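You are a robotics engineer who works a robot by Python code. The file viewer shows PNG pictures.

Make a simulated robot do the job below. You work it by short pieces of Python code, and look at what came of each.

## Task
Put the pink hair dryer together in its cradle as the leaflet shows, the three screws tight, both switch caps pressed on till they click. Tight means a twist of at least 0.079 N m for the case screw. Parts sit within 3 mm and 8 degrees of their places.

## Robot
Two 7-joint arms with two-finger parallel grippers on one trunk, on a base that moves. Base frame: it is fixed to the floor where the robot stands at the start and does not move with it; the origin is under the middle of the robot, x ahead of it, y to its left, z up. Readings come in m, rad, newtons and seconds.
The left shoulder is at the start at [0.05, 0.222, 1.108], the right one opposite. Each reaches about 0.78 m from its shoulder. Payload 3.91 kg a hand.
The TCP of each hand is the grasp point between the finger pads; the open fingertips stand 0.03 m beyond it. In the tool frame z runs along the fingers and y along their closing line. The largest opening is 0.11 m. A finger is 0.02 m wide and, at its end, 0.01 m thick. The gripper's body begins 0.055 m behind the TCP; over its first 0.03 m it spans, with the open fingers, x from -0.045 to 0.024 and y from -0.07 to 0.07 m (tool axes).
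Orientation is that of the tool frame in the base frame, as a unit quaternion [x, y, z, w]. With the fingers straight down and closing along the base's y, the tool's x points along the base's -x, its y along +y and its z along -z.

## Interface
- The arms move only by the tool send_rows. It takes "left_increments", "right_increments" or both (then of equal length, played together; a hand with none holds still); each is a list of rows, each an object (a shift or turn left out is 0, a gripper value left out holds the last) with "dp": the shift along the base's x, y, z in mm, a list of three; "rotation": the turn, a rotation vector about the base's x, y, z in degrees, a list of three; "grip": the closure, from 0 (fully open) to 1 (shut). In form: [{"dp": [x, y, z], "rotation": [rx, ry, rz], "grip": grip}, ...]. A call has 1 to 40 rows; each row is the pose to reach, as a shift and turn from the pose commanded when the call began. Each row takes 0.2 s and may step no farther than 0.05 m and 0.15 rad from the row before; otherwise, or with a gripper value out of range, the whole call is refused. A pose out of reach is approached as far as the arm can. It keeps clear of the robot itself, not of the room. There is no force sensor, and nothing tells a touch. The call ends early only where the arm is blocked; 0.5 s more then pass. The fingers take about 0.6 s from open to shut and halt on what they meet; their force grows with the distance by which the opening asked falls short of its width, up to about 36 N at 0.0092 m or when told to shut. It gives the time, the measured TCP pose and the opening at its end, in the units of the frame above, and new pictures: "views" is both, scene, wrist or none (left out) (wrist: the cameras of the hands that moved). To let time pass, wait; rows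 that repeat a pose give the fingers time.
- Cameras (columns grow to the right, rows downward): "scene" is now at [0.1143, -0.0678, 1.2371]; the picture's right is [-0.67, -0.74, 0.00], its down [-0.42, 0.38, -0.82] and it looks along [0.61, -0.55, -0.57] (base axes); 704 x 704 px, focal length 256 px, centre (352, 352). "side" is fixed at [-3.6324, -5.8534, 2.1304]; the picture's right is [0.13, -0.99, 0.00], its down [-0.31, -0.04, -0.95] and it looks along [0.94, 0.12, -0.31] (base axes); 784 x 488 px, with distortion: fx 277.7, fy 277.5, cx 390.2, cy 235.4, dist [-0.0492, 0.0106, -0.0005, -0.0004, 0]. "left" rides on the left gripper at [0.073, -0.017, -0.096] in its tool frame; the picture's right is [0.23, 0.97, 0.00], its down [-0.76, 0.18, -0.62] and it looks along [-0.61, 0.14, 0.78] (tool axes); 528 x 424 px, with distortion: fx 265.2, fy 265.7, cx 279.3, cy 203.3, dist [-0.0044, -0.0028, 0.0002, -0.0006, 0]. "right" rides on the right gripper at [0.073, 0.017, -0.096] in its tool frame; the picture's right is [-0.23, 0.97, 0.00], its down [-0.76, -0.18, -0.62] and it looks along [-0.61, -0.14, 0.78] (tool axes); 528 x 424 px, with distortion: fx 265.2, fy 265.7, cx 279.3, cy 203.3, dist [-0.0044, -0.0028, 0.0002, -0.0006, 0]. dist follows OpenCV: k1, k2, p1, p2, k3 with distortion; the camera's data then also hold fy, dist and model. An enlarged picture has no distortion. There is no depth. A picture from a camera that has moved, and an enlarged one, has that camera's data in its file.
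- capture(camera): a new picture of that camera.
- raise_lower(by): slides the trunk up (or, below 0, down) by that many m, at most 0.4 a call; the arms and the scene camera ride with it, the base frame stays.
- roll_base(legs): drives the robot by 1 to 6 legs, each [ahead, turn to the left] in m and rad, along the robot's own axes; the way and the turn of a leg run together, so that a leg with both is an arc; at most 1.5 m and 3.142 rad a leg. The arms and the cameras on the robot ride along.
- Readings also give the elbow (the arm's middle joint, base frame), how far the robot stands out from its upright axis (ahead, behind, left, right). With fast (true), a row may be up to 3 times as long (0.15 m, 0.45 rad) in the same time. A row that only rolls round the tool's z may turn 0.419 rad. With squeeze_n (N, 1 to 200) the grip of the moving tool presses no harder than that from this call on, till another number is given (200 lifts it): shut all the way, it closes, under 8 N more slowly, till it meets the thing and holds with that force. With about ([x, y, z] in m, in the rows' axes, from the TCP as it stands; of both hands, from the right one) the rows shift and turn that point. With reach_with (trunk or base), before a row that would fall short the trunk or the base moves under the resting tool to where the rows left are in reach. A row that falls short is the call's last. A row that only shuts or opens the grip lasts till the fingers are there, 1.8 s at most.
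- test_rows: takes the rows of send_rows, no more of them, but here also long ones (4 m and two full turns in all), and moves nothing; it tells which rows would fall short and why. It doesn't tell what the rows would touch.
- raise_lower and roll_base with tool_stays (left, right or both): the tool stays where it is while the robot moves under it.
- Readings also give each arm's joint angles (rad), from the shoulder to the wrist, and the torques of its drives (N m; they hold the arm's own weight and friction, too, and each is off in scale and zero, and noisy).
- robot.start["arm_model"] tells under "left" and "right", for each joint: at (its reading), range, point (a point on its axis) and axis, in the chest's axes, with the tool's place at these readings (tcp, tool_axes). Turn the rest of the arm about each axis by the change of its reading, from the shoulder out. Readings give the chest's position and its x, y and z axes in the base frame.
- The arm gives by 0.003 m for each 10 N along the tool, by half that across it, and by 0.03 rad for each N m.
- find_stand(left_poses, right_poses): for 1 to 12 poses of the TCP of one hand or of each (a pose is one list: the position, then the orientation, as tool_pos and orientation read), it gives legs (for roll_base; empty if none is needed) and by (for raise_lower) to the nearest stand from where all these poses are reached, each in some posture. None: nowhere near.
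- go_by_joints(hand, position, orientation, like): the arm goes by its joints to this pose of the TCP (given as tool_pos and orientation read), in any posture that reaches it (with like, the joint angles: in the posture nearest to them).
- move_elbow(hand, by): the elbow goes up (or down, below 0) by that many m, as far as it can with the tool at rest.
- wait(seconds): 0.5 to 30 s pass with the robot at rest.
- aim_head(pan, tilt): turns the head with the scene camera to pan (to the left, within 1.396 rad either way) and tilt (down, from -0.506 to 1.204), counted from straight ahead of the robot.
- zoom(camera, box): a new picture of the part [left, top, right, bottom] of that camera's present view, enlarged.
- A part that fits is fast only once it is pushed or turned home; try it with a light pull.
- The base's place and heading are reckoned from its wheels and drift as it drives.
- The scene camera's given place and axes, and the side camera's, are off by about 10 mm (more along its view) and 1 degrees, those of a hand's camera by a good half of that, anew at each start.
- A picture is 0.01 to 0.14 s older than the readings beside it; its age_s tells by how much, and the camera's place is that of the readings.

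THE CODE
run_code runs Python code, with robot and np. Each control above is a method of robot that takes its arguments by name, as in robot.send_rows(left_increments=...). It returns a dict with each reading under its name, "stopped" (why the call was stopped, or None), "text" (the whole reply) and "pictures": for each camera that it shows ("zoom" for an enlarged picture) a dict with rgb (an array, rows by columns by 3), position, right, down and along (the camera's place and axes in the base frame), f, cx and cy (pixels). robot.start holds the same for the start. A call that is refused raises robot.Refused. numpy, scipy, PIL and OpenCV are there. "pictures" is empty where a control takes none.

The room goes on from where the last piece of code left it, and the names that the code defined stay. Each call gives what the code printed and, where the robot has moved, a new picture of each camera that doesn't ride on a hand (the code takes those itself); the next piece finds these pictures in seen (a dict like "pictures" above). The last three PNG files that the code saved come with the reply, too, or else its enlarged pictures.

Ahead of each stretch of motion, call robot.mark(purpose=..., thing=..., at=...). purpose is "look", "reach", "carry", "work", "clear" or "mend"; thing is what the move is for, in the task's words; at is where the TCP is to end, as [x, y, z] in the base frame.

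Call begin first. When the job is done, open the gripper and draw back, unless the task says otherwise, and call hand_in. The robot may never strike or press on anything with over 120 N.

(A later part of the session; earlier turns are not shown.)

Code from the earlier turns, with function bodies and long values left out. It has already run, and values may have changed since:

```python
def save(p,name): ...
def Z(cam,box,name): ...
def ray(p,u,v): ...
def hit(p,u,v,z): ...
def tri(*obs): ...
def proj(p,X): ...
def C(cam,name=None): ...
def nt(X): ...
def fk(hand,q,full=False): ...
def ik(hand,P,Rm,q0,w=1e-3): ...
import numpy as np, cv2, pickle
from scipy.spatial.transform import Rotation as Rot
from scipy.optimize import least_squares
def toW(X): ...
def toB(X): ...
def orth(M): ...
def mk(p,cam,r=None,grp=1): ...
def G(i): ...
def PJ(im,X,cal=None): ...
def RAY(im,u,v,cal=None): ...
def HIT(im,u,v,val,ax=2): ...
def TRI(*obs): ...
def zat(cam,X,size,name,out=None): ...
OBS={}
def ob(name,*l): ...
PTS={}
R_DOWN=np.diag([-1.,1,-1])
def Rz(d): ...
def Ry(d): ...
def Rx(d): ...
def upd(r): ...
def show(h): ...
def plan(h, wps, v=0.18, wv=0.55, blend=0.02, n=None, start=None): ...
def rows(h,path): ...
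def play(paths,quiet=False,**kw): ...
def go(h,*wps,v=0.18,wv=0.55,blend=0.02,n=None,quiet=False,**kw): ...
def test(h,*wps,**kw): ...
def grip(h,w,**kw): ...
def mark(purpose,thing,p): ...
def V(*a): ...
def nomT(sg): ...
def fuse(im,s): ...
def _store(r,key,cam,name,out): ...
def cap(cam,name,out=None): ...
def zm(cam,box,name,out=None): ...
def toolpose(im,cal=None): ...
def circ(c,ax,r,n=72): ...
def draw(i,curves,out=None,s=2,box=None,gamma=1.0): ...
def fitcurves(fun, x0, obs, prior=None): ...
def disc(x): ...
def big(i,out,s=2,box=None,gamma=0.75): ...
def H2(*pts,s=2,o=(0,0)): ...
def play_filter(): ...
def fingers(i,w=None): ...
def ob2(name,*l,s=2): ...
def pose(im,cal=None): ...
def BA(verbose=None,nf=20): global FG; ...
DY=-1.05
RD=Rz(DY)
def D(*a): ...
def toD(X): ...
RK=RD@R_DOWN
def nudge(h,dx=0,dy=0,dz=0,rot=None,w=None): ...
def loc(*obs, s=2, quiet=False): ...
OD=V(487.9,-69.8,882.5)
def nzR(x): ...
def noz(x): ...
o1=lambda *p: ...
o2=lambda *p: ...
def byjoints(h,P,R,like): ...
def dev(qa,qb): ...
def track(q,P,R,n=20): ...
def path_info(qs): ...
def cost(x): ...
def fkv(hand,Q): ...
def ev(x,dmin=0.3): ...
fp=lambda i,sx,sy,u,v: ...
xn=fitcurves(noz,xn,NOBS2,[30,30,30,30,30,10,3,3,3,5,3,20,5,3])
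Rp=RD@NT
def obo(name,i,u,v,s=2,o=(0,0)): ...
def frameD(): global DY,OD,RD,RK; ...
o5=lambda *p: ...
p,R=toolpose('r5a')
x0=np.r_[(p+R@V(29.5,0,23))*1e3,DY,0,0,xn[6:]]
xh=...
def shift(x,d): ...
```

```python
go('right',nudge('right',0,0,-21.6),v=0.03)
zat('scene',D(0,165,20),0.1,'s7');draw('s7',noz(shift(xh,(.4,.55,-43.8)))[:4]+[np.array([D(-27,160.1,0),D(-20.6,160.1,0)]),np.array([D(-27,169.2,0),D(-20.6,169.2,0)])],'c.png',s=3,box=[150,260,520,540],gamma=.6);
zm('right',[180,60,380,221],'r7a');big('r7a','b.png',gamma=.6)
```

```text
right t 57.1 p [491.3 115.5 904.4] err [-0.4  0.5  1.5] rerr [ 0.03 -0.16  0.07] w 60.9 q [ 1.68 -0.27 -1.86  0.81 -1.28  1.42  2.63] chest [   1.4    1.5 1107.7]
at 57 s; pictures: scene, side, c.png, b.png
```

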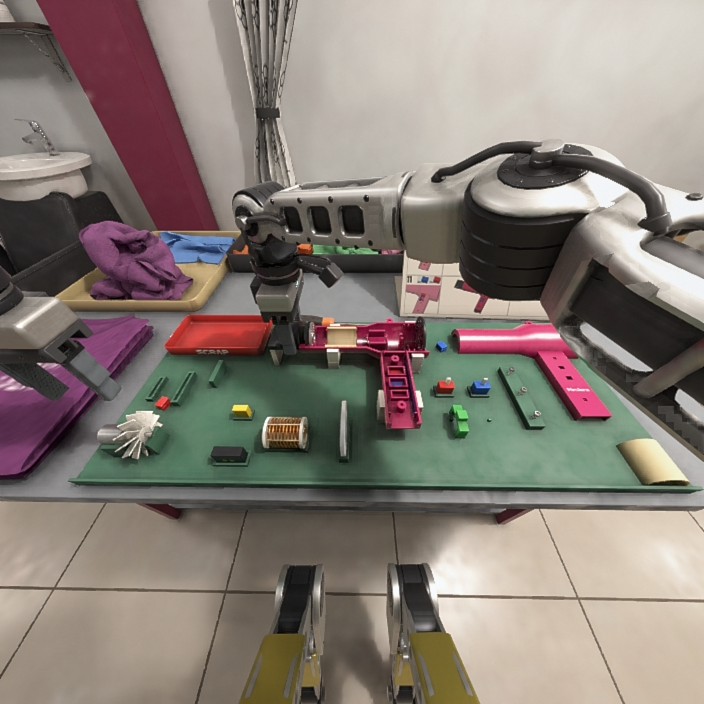

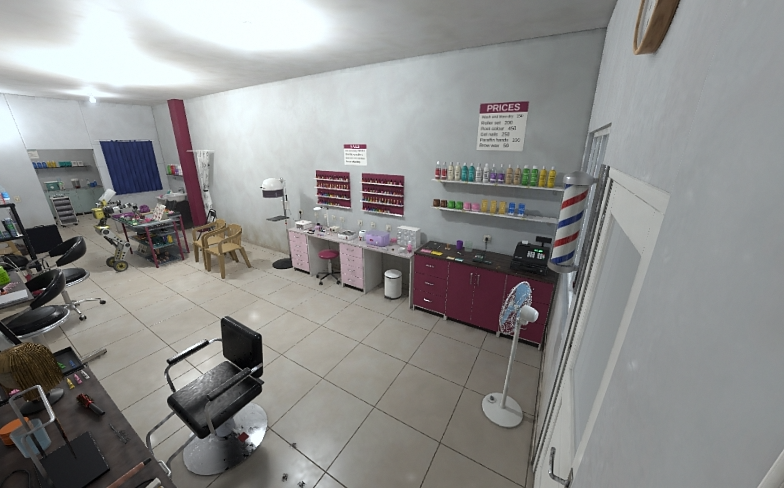

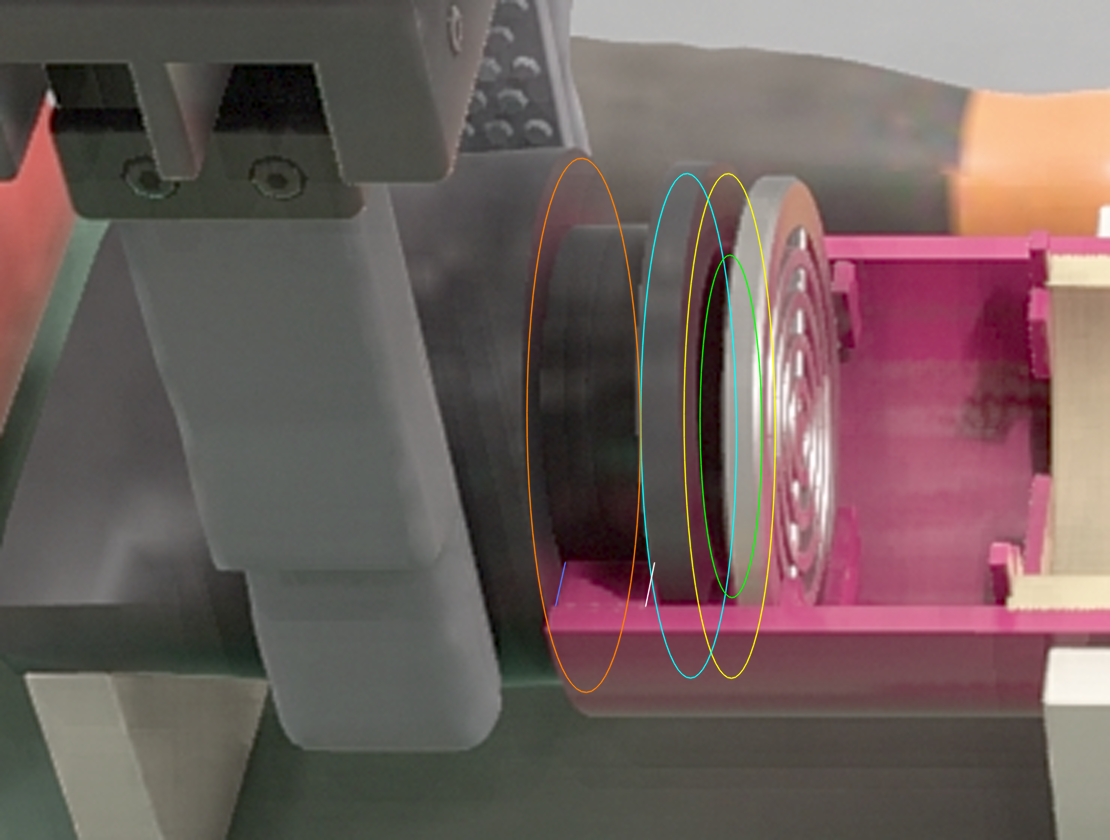

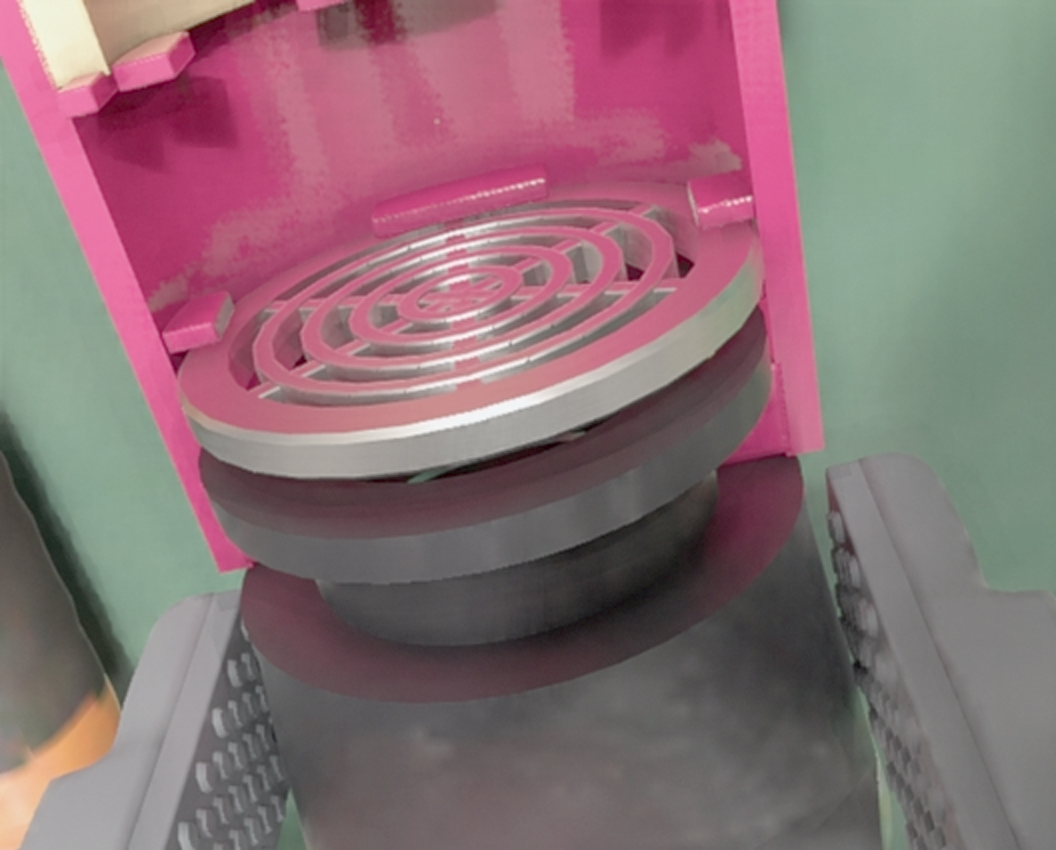

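```python
c1=TRI(('b5',207,540),('l1f',413,150),('r1c',243,183));print(c1)
RA=Rz(-180)@RK   # camera on the far side
mark('clear','black nozzle',D(0,184,100))
grip('right',0.078)
mark('reach','green motor clamp',c1[0]+V(0,0,80))
go('right',nudge('right',0,0,62),(V(430,0,990),Rz(-225)@RK,0.06),(np.r_[c1[0][:2],0.955],RA,0.05),v=0.2)
zat('scene',D(0,175,10),0.1,'s8');draw('s8',noz(shift(xh,(.4,.55,-43.8)))+[np.array([D(-27,160.1,0),D(-20.6,160.1,0)]),np.array([D(-27,169.2,0),D(-20.6,169.2,0)])],'c.png',s=3,box=[150,220,520,520],gamma=.6);
cap('right','R8','a.png');
```

```text
(array([ 0.3319, -0.1588,  0.8659]), [0.27, 0.43, 0.34])
right t 57.7 p [490.8 115.5 902.1] err [-0.8  0.4 -0.8] rerr [ 0.03 -0.16  0.07] w 77.8 q [ 1.68 -0.27 -1.86  0.81 -1.28  1.41  2.63] chest [   1.7    1.6 1107.5]
right t 61.7 p [ 330.9 -159.1  953.9] err [-1.  -0.3 -1.1] rerr [ 0.04 -0.23  0.25] w 50.8 q [ 1.87  0.87 -1.76  2.25 -1.4   1.48  1.37] chest [   1.7    1.6 1107.7]
at 62 s; pictures: scene, side, c.png, a.png
```

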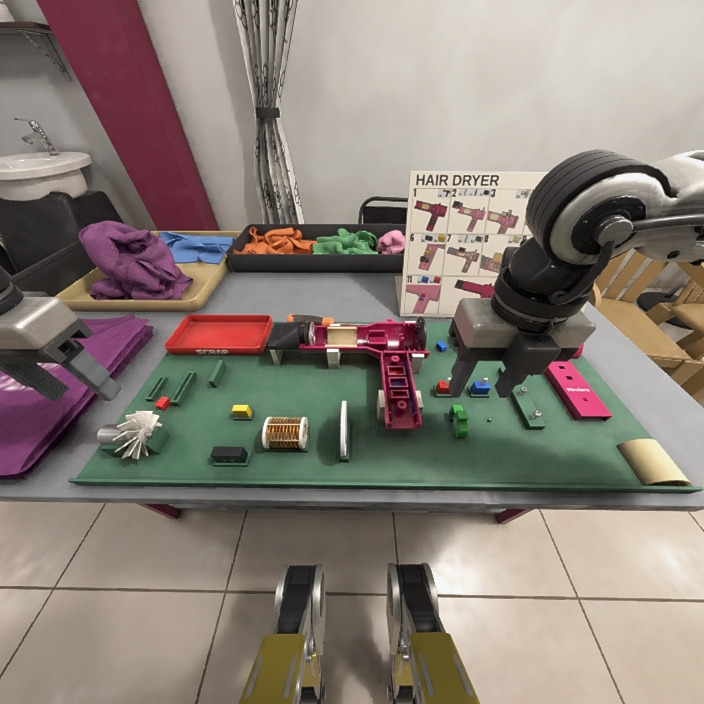

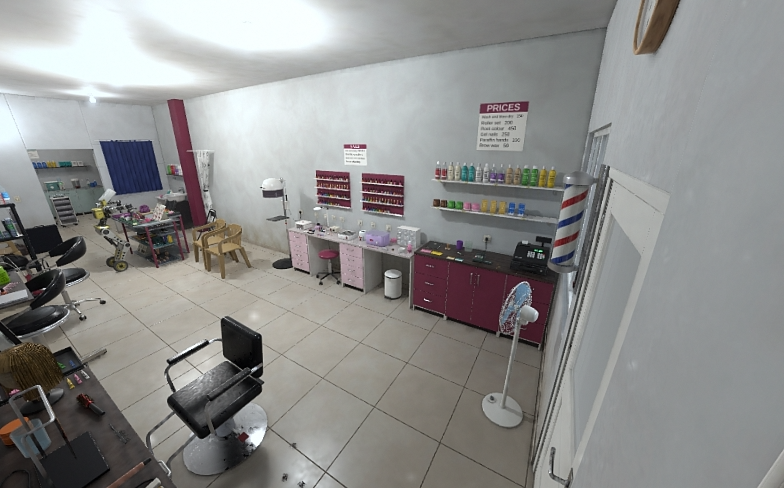

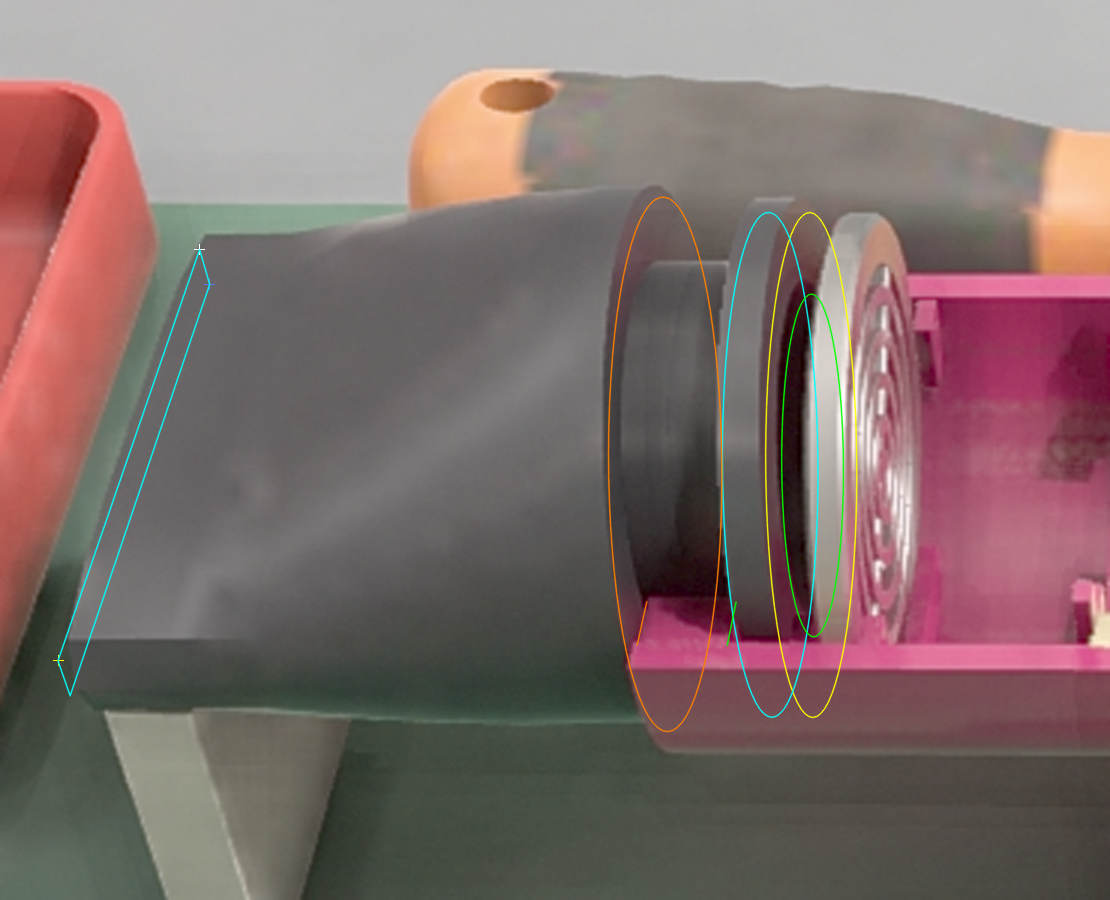

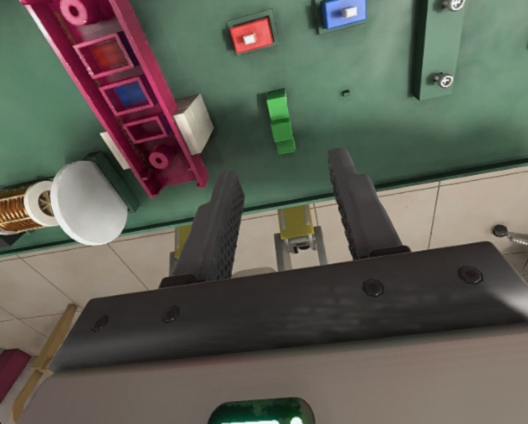

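```python
zm('right',[40,0,225,149],'r8a');big('r8a','a.png')
zm('right',[210,0,380,137],'r8b');big('r8b','b.png')
zm('right',[85,90,235,210],'r8c');big('r8c','c.png')
```

```text
at 62 s; pictures: a.png, b.png, c.png
```

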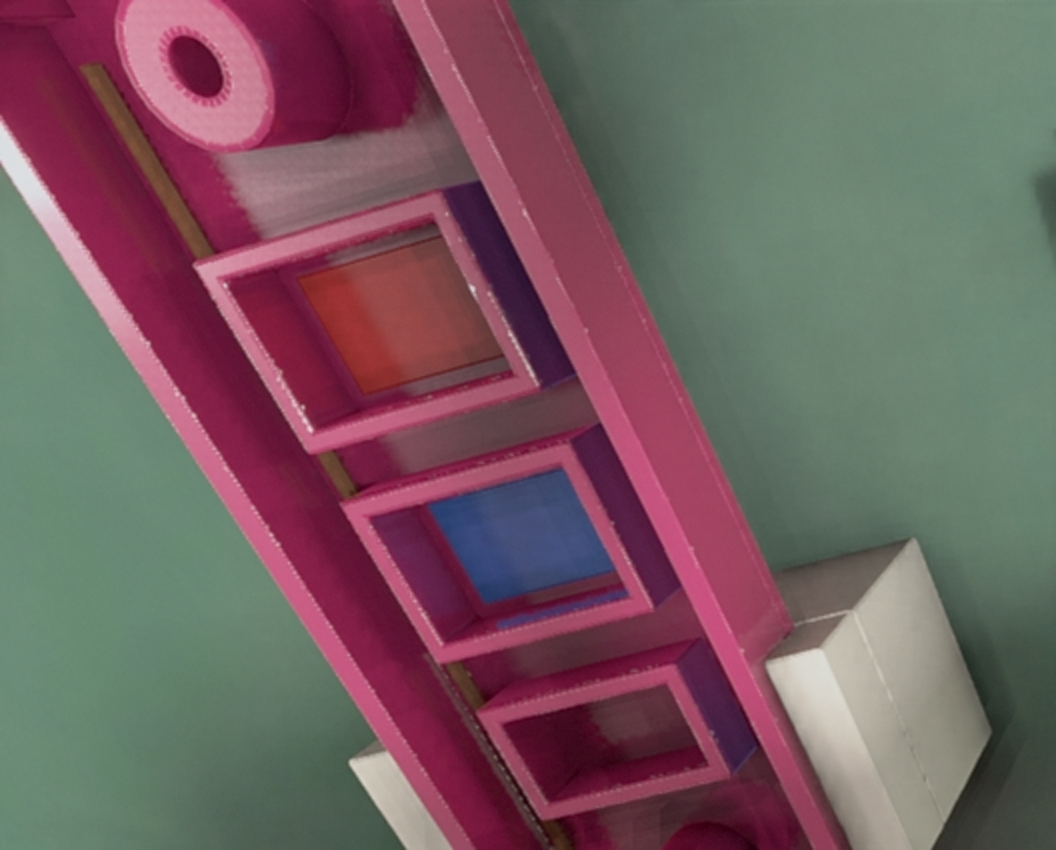

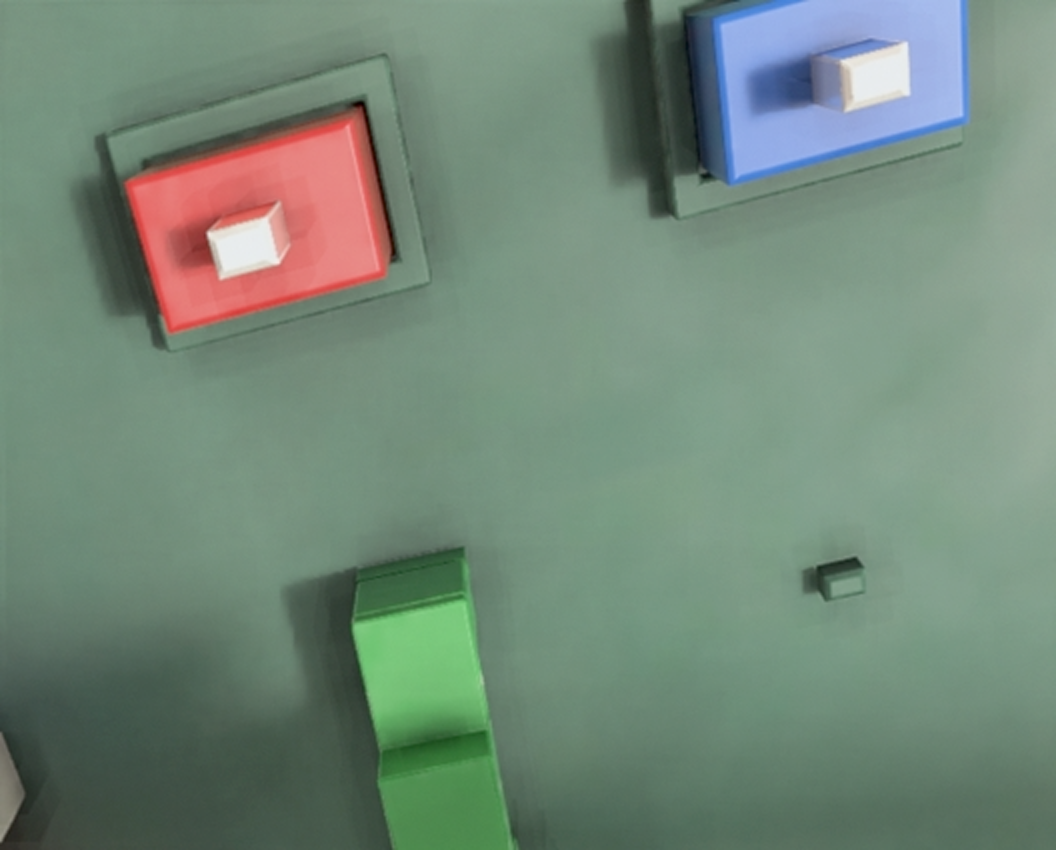

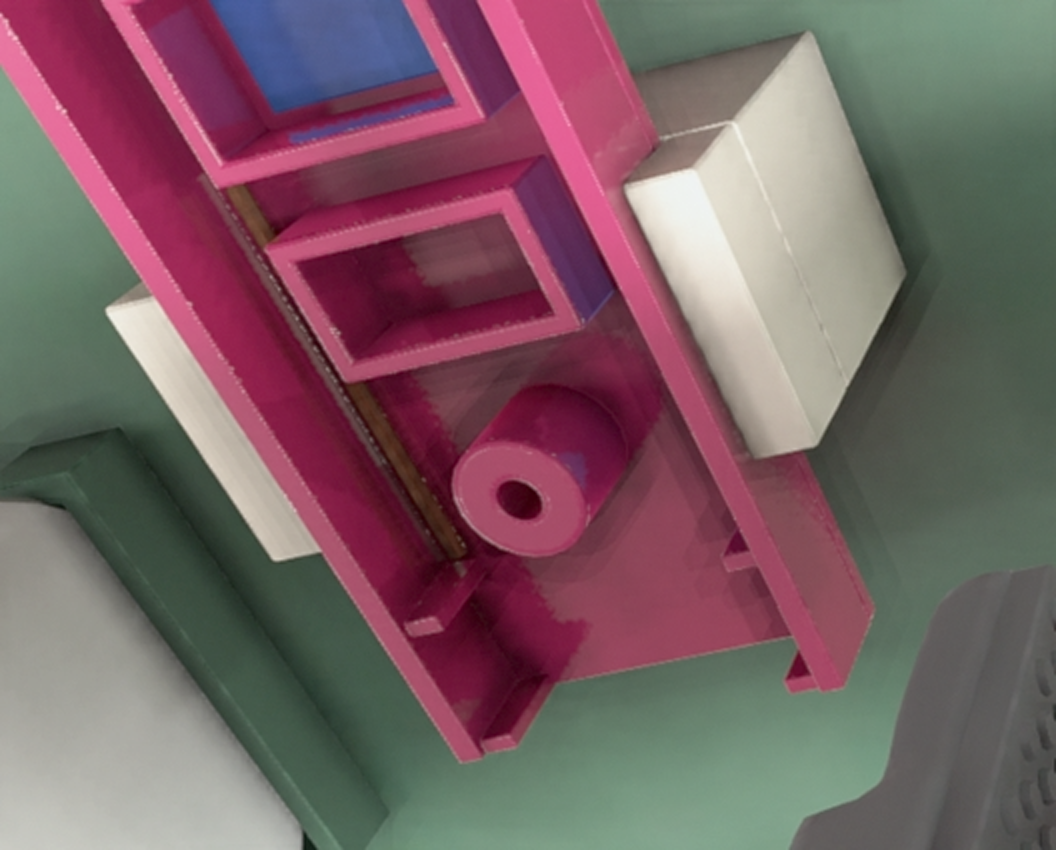

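```python
zm('right',[225,78,335,166],'r8d');big('r8d','a.png')
zm('left',[180,5,340,134],'l15a');big('l15a','b.png')
zm('right',[370,0,500,105],'r8e');big('r8e','c.png')
```

```text
at 62 s; pictures: a.png, b.png, c.png
```

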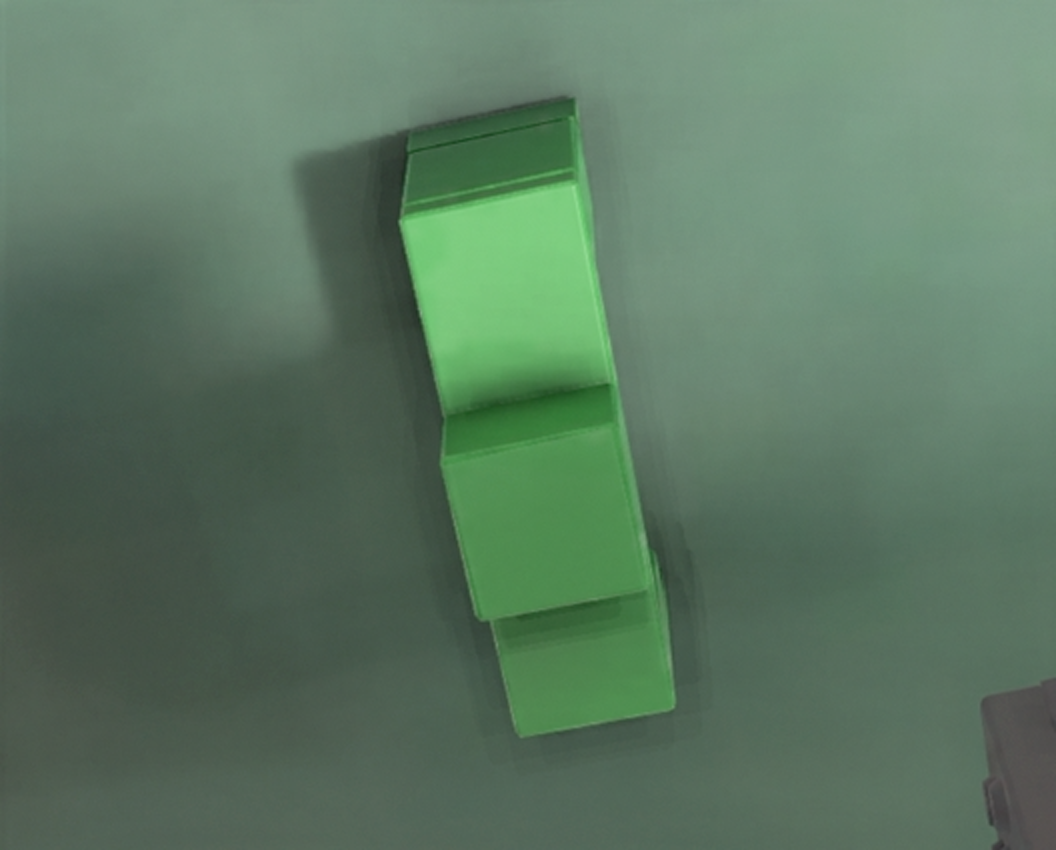

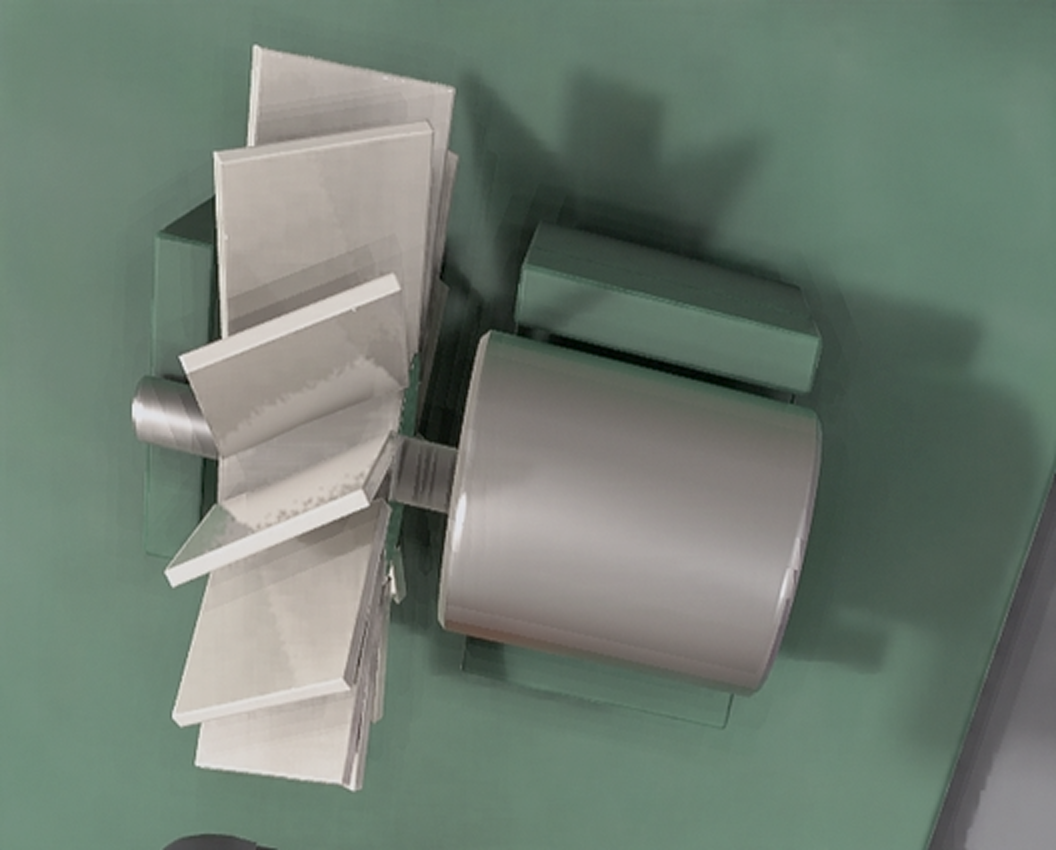

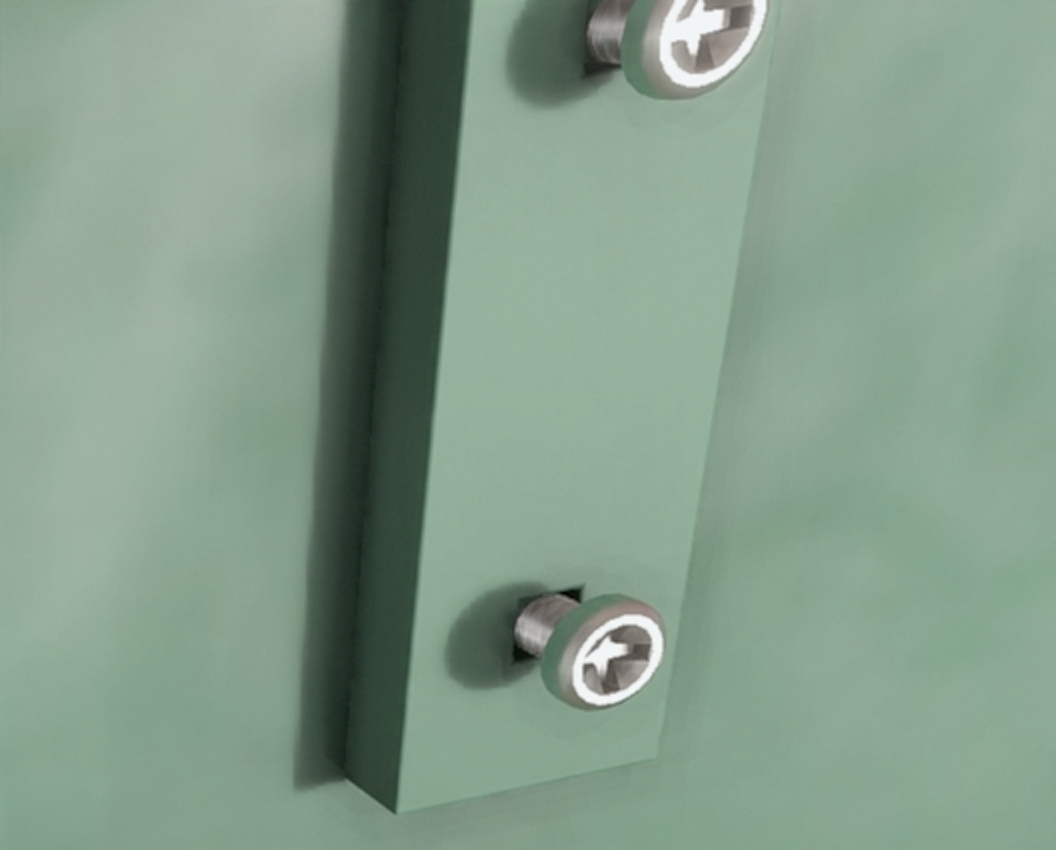

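```python
for n in ('yp_nl','yp_nr','bp_nl','bp_nr'): OBS.pop(n);PTS.pop(n)
ob2('boss1',('r8a',196,66));ob2('boss2',('r8c',520,498))
for n,a,b in (('rp_fl',(194,264),(461,355)),('rp_fr',(441,192),(348,334)),('rp_nr',(540,388),(335,259)),('rp_nl',(311,452),(461,281)),
 ('bp_fl',(343,503),(455,263)),('bp_fr',(569,440),(332,234)),('bp_nr',(653,610),(317,150)),('bp_nl',(439,663),(453,181)),
 ('yp_fl',(477,712),(442,151)),('yp_fr',(675,665),(316,120)),('yp_nr',(731,775),(303,45)),('yp_nl',(545,820),(439,76))):
    ob2(n,('r8a',*a));ob(n,('l2c',*b))
ob2('rp_fr',('l11b',217,88));ob2('rp_fl',('l11b',462,159))
ob2('he_l',('r8c',463,762));ob2('he_r',('r8c',843,689));ob('he_l',('l1c',381,93),('b2',251,657));ob('he_r',('l1c',200,48),('b2',461,657))
for n,a,b,c in (('rs_fl',(126,181),(64,338),(484,162)),('rs_fr',(351,114),(147,338),(412,147)),('rs_nr',(386,277),(160,377),(412,114)),('rs_nl',(169,333),(75,377),(489,128))):
    ob2(n,('r8b',*a));ob(n,('b5',*b),('lfA0',*c))
ob2('bs_nl',('r8b',728,185));ob2('bs_nr',('r8b',969,124));ob('bs_nl',('b5',290,379));ob('bs_nr',('b5',377,379),('lfA0',220,64))
ob2('redstem',('r8b',243,250));ob2('bluestem',('r8b',876,80));ob('bluestem',('b5',345,326),('zr1',395,369))
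for n,a,b in (('ct_fl',(441,460),(175,514)),('ct_fr',(613,425),(227,514)),('ct_nr',(647,591),(241,565)),('ct_nl',(479,622),(187,565)),('cb_fl',(400,220),(149,481)),('cb_fr',(575,183),(201,482)),('cb_nr',(676,709),(248,642)),('cb_nl',(520,739),(192,641))):
    ob2(n,('r8d',*a));ob(n,('b5',*b))
ob2('scr3',('r8e',618,660));ob2('sh_nl',('r8e',398,814));ob2('sh_nr',('r8e',657,758));ob2('peg',('r8b',846,583))
ob2('shaft',('l15a',136,411))
ob2('mh_nl',('l15a',822,336));ob('mh_nl',('z5',177,611));ob2('mh_nr',('l15a',526,264));ob('mh_nr',('z5',272,593))
BA(['rs_','bs_','redstem','bluestem','ct_','cb_','shaft','mh_']);frameD()
for n in PTS:
    if n[:3] in('rp_','bp_','yp_','he_') or n.startswith('boss'): print(n,toD(PTS[n]).round(1))
```

```text
scene [0.1  0.12 0.55] [-5.5  6.9 10.6] sd [0.08 0.08 0.05] [0.7 0.9 0.8]
left [-0.22 -0.26  0.51] [-0.9  0.4  6.1] sd [0.11 0.08 0.06] [0.3 0.5 0.8]
right [ 0.41 -0.17  0.01] [-2.3 -2.1 -7.7] sd [0.08 0.07 0.07] [0.3 0.6 0.8]
fg [ 9.5527  0.9014 29.9318] rms 0.66 {'scene_21': [-0.0, 0.0, 0.0, -0.0, -0.1, -0.2], 'left_25': [-0.01, 0.03, -0.01, -0.3, -0.1, -0.1], 'right_25': [0.01, -0.03, 0.02, 0.1, -0.3, 0.1]}
redstem [ 395.5 -153.9  871.9] [0.3 0.3 0.9] {}
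shaft [304.7 288.5 867.9] [0.5 0.4 1. ] {}
rs_fl [ 402.8 -142.3  856.4] [0.3 0.3 1. ] {}
rs_fr [ 402.6 -166.   856.2] [0.3 0.3 1. ] {}
rs_nr [ 388.5 -165.7  857.1] [0.3 0.3 1. ] {'lfA0': 5.1}
rs_nl [ 389.  -141.9  856.7] [0.3 0.3 1. ] {'lfA0': 3.9}
bs_nl [ 387.7 -201.6  856.3] [0.3 0.3 1. ] {}
bs_nr [ 387.  -225.5  856.7] [0.3 0.4 1. ] {}
bluestem [ 394.2 -213.7  871.6] [0.3 0.3 1. ] {}
ct_fl [ 339.6 -152.2  866. ] [0.3 0.4 1. ] {}
ct_fr [ 339.2 -165.5  866.3] [0.3 0.3 0.9] {}
ct_nr [ 325.2 -165.   865.6] [0.3 0.3 0.9] {}
ct_nl [ 325.6 -151.5  865.3] [0.3 0.3 0.9] {}
cb_fl [ 355.  -152.8  856.9] [0.3 0.3 1. ] {}
cb_fr [ 354.5 -166.3  857. ] [0.3 0.3 1. ] {}
cb_nr [ 309.8 -164.5  856.2] [0.3 0.3 1. ] {}
cb_nl [ 310.2 -150.9  856.3] [0.3 0.3 1. ] {}
mh_nl [285.5 352.5 867.7] [0.7 0.5 1.6] {}
mh_nr [285.4 323.8 866.1] [0.6 0.5 1.8] {'z5': 3.7}
D [487.68 -69.89 882.19  -1.13] 0.96
boss1 [-56.2   0.1   0.1]
boss2 [-147.8    0.1   -0.6]
rp_fl [-69.7  14.5  -4.7]
rp_fr [-69.6 -14.1  -4.4]
rp_nr [-88.  -14.2  -4.4]
rp_nl [-88.4  15.4  -6.4]
bp_fl [-93.6  14.7  -5.4]
bp_fr [-93.6 -14.2  -4.9]
bp_nr [-112.3  -14.1   -4.5]
bp_nl [-112.5   15.6   -6.3]
yp_fl [-118.7   14.    -5.4]
yp_fr [-118.7  -13.2   -4.6]
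yp_nr [-133.1  -13.3   -4.4]
yp_nl [-133.7   14.4   -6.4]
he_l [-178.3   24.4   -1.4]
he_r [-178.2  -23.5   -0.9]
at 62 s; pictures: none, as the robot has not moved
```

```python
def sil(i,c,ax,r,L):
    o=pose(G(i))[0];ax=np.asarray(ax);v=o-c;v=v-(v@ax)*ax;d=np.linalg.norm(v);e=v/d;n=np.cross(ax,e);ca=r/d;sa=np.sqrt(1-ca*ca)
    return [np.array([c+r*(ca*e+s*sa*n)-ax*L/2,c+r*(ca*e+s*sa*n)+ax*L/2]) for s in (1,-1)]
def mot(x,ims=('l15a','b3','z5')):
    c=V(*x[:3]);ax=Rz(x[3])@Rx(x[4])@np.array([0,1.,0]);r,L,s=np.array(x[5:8])/1e3
    out=[circ(c-ax*L/2,ax,r),circ(c+ax*L/2,ax,r),c-ax*s]
    for i in ims: out+=sil(i,c,ax,r,L*1.5)
    return out
x0=[305,338,868,-1.1,0,14,30,49]
cs=mot(x0);print([PJ('l15a',c).round() for c in cs[3:5]],[PJ('b3',c).round() for c in cs[5:7]],[PJ('z5',c).round() for c in cs[7:9]])
MO=[('l15a',0,H2((476,350),(455,480),(438,610))),('l15a',1,H2((822,430),(808,560),(768,680))),('l15a',2,H2((136,411))),('b3',2,[(375,509)]),('b3',1,[(45,515),(72,468),(60,562)]),('z5',1,[(163,560),(170,595)]),
 ('l15a',3,H2((520,337),(800,406))),('l15a',4,H2((460,633),(740,693))),('b3',6,[(150,445)]),('b3',5,[(120,570)]),('z5',8,[(200,532),(250,521)])]
xm=fitcurves(mot,x0,MO,[10,10,10,2,2,3,5,10]);print(xm)
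draw('l15a',mot(xm)[:5],'a.png',gamma=.75);draw('b3',mot(xm)[:3]+mot(xm)[5:7],'b.png',box=[20,340,500,680],gamma=.7);draw('z5',mot(xm)[:3],'c.png',box=[130,440,430,700],s=3,gamma=.7);
```

```text
[array([[195., 307.],
       [408., 354.]]), array([[217., 154.],
       [443., 209.]])] [array([[273., 447.],
       [ 85., 445.]]), array([[240., 572.],
       [ 48., 571.]])] [array([[284., 511.],
       [147., 539.]]), array([[299., 588.],
       [162., 618.]])]
code70:3: RuntimeWarning: invalid value encountered in sqrt
  o=pose(G(i))[0];ax=np.asarray(ax);v=o-c;v=v-(v@ax)*ax;d=np.linalg.norm(v);e=v/d;n=np.cross(ax,e);ca=r/d;sa=np.sqrt(1-ca*ca)
res [-46.9   0.  -57.9  38.8   0.3 -63.3  -0.4  -0.4  -0.5  -2.    1.3  32.7  43.1   0.4  23.4  83.8  75.  -93.8 -98.2 -74.   72.3 -33.9 -36.6  -0.3  -0.    0.6
   2.2   3.5  -3.9   1.    0.1]
sd [1.11 0.33 3.36 1.28 3.9  1.46 1.09 0.22]
[301.9327 337.6152 874.0475   3.2483   6.953    2.3527  34.8104  49.6228]
at 62 s; pictures: a.png, b.png, c.png
```

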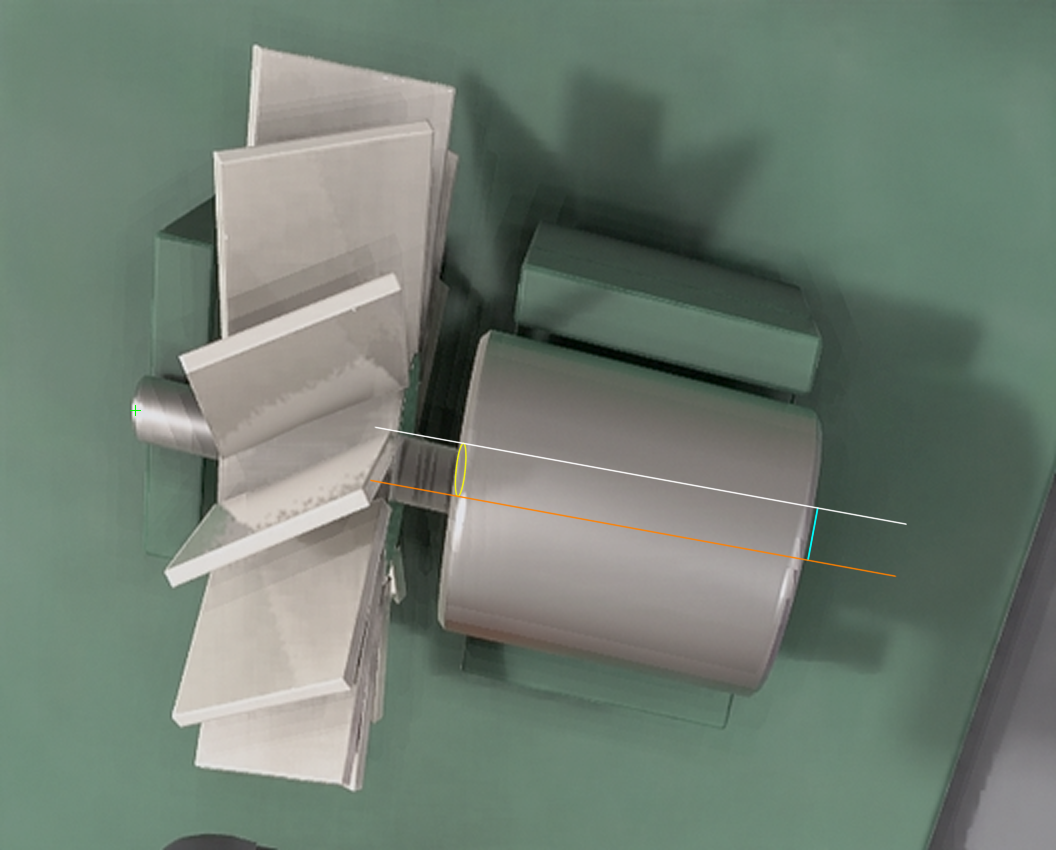

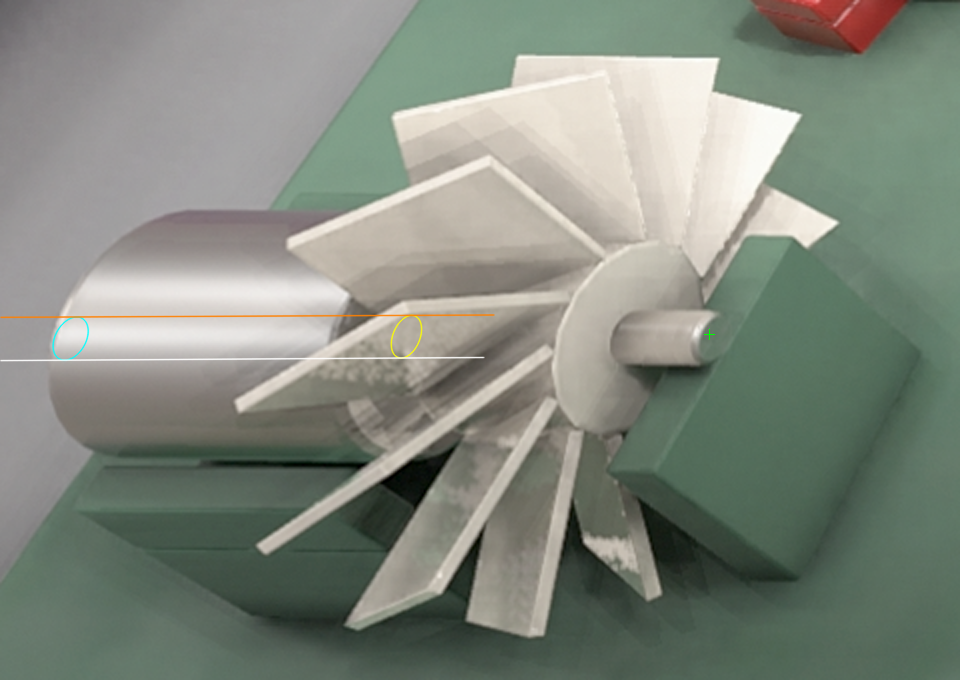

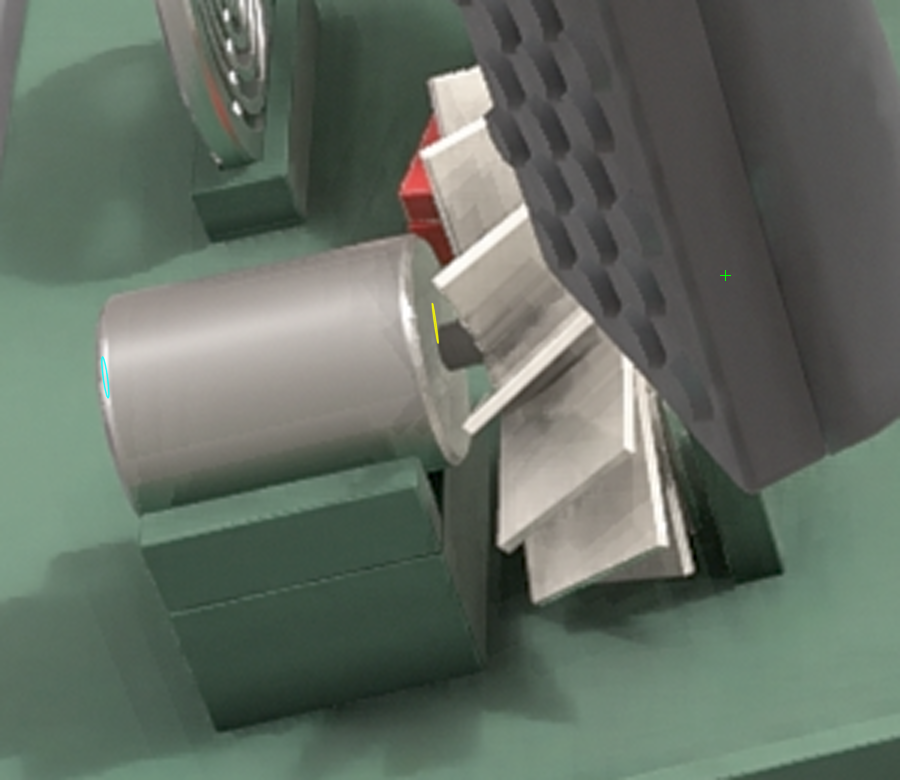

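```python
MO=[('l15a',0,H2((476,350),(455,480),(438,610))),('l15a',1,H2((822,430),(808,560),(768,680))),('l15a',2,H2((136,411))),('b3',2,[(375,509)]),('b3',1,[(45,515),(72,468),(60,562)]),('z5',1,[(163,560),(170,595)]),
 ('l15a',4,H2((520,337),(800,406))),('l15a',3,H2((460,633),(740,693))),('b3',5,[(150,445)]),('b3',6,[(120,570)]),('z5',7,[(200,532),(250,521)])]
xm=fitcurves(mot,x0,MO,[10,10,10,2,2,3,5,10]);print(xm)
for n in('mh_nl','mh_nr'): OBS.pop(n)
print(TRI(('l15a',*H2((822,336))[0]),('z5',*H2((143,547),s=3,o=(130,440))[0]),('b3',*H2((74,509),o=(20,340))[0])),TRI(('l15a',*H2((526,264))[0]),('z5',*H2((424,492),s=3,o=(130,440))[0])))
print(TRI(('l15a',*H2((810,391))[0]),('z5',*H2((140,517),s=3,o=(130,440))[0]),('b3',*H2((108,467),o=(20,340))[0])))
draw('l15a',mot(xm)[:5],'a.png',gamma=.75);
# seat end walls and fork
print('endwall front',toD(TRI(('l6b',*H2((617,335))[0]),('l11b',*H2((424,706))[0]))[0]),toD(TRI(('l6b',*H2((665,555))[0]),('l11c',*H2((373,205))[0]))[0]))
print('endwall rear',toD(TRI(('l6b',*H2((252,252))[0]),('l11a',*H2((946,473))[0]))[0]),toD(TRI(('l6b',*H2((323,481))[0]),('l11a',*H2((880,628))[0]))[0]))
print('fork',toD(TRI(('l2b',310,266),('l11a',*H2((769,488))[0]))[0]),toD(TRI(('l2b',295,302),('l11a',*H2((704,578))[0]))[0]))
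```

```text
res [-0.4  1.3 -0.7 -1.1  0.7 -0.7  0.3 -1.1  0.1 -1.   0.5 -0.  -0.1  0.5  0.5  0.3  0.1  0.1  0.4 -1.6 -0.4  0.7  0.9  0.1 -0.1 -0.2 -0.2 -0.8 -0.   0.9 -0.1]
sd [0.1  0.09 0.21 0.19 0.36 0.09 0.19 0.18]
[305.8727 336.8486 866.3337  -1.4167  -1.5441  13.8759  34.4262  48.3976]
(array([0.2862, 0.3535, 0.863 ]), [0.52, 0.54, 0.54]) (array([0.286 , 0.3239, 0.8612]), [0.26, 0.26])
(array([0.2914, 0.3537, 0.8628]), [0.63, 0.68, 0.36])
endwall front [-11.7589  44.6876  -6.5133] [11.8704 46.5996 -5.6799]
endwall rear [-11.8193   9.3994  -5.8473] [11.6856  9.8294 -5.8325]
fork [ -6.5743 -15.0852   0.1694] [  6.234  -20.045    1.2479]
at 62 s; pictures: a.png
```

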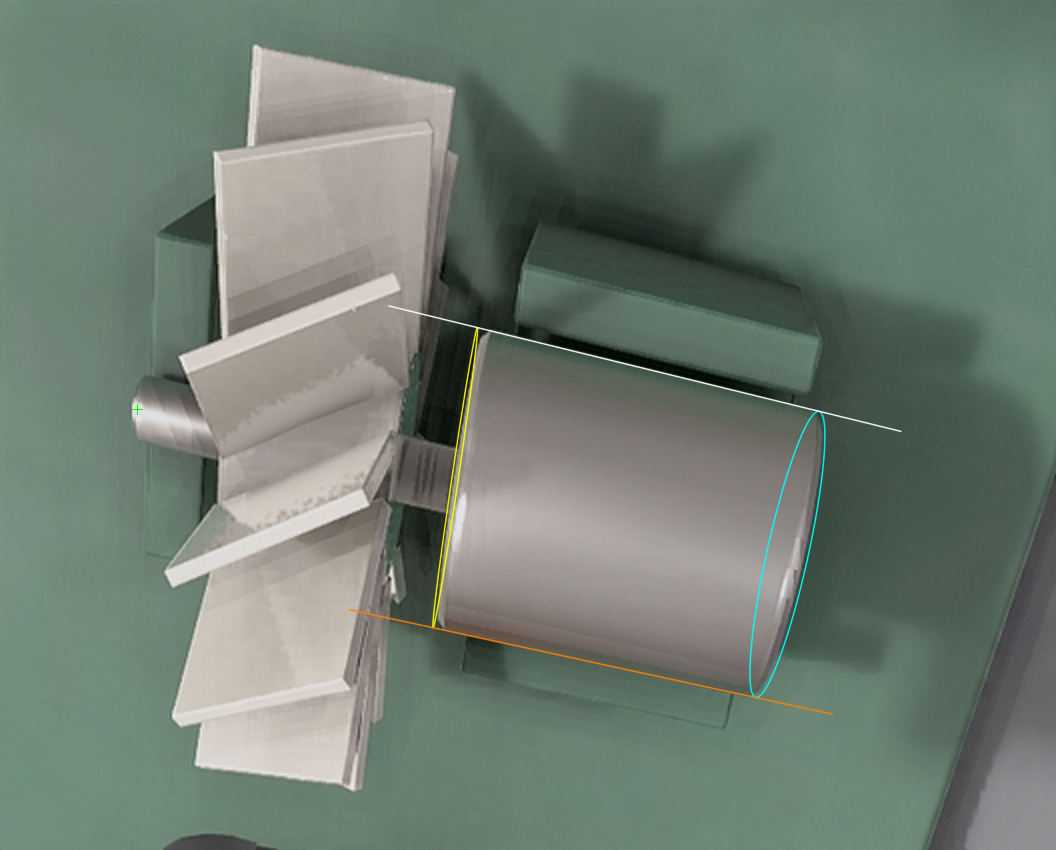

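```python
RL=Rz(90)@RK
Pm=V(305.9,336.8,893.4)
mark('reach','motor with fan',Pm)
go('left',(Pm+V(3,1,42),RL,0.042),(Pm,RL,0.042),v=0.1,wv=0.7)
zm('left',[170,40,400,225],'l16a');draw('l16a',mot(xm,('l16a',))+fingers('l16a'),'a.png');
zat('scene',Pm-V(0,0,25),0.1,'s16','b.png');
```

```text
left t 65.3 p [306.4 337.9 893.4] err [ 0.5  1.1 -0. ] rerr [-0.06  0.32 -0.01] w 42.2 q [ 1.79  1.52 -1.9   2.28 -1.62  1.49 -0.84] chest [   1.8    1.5 1107.7]
at 65 s; pictures: scene, side, a.png, b.png
```

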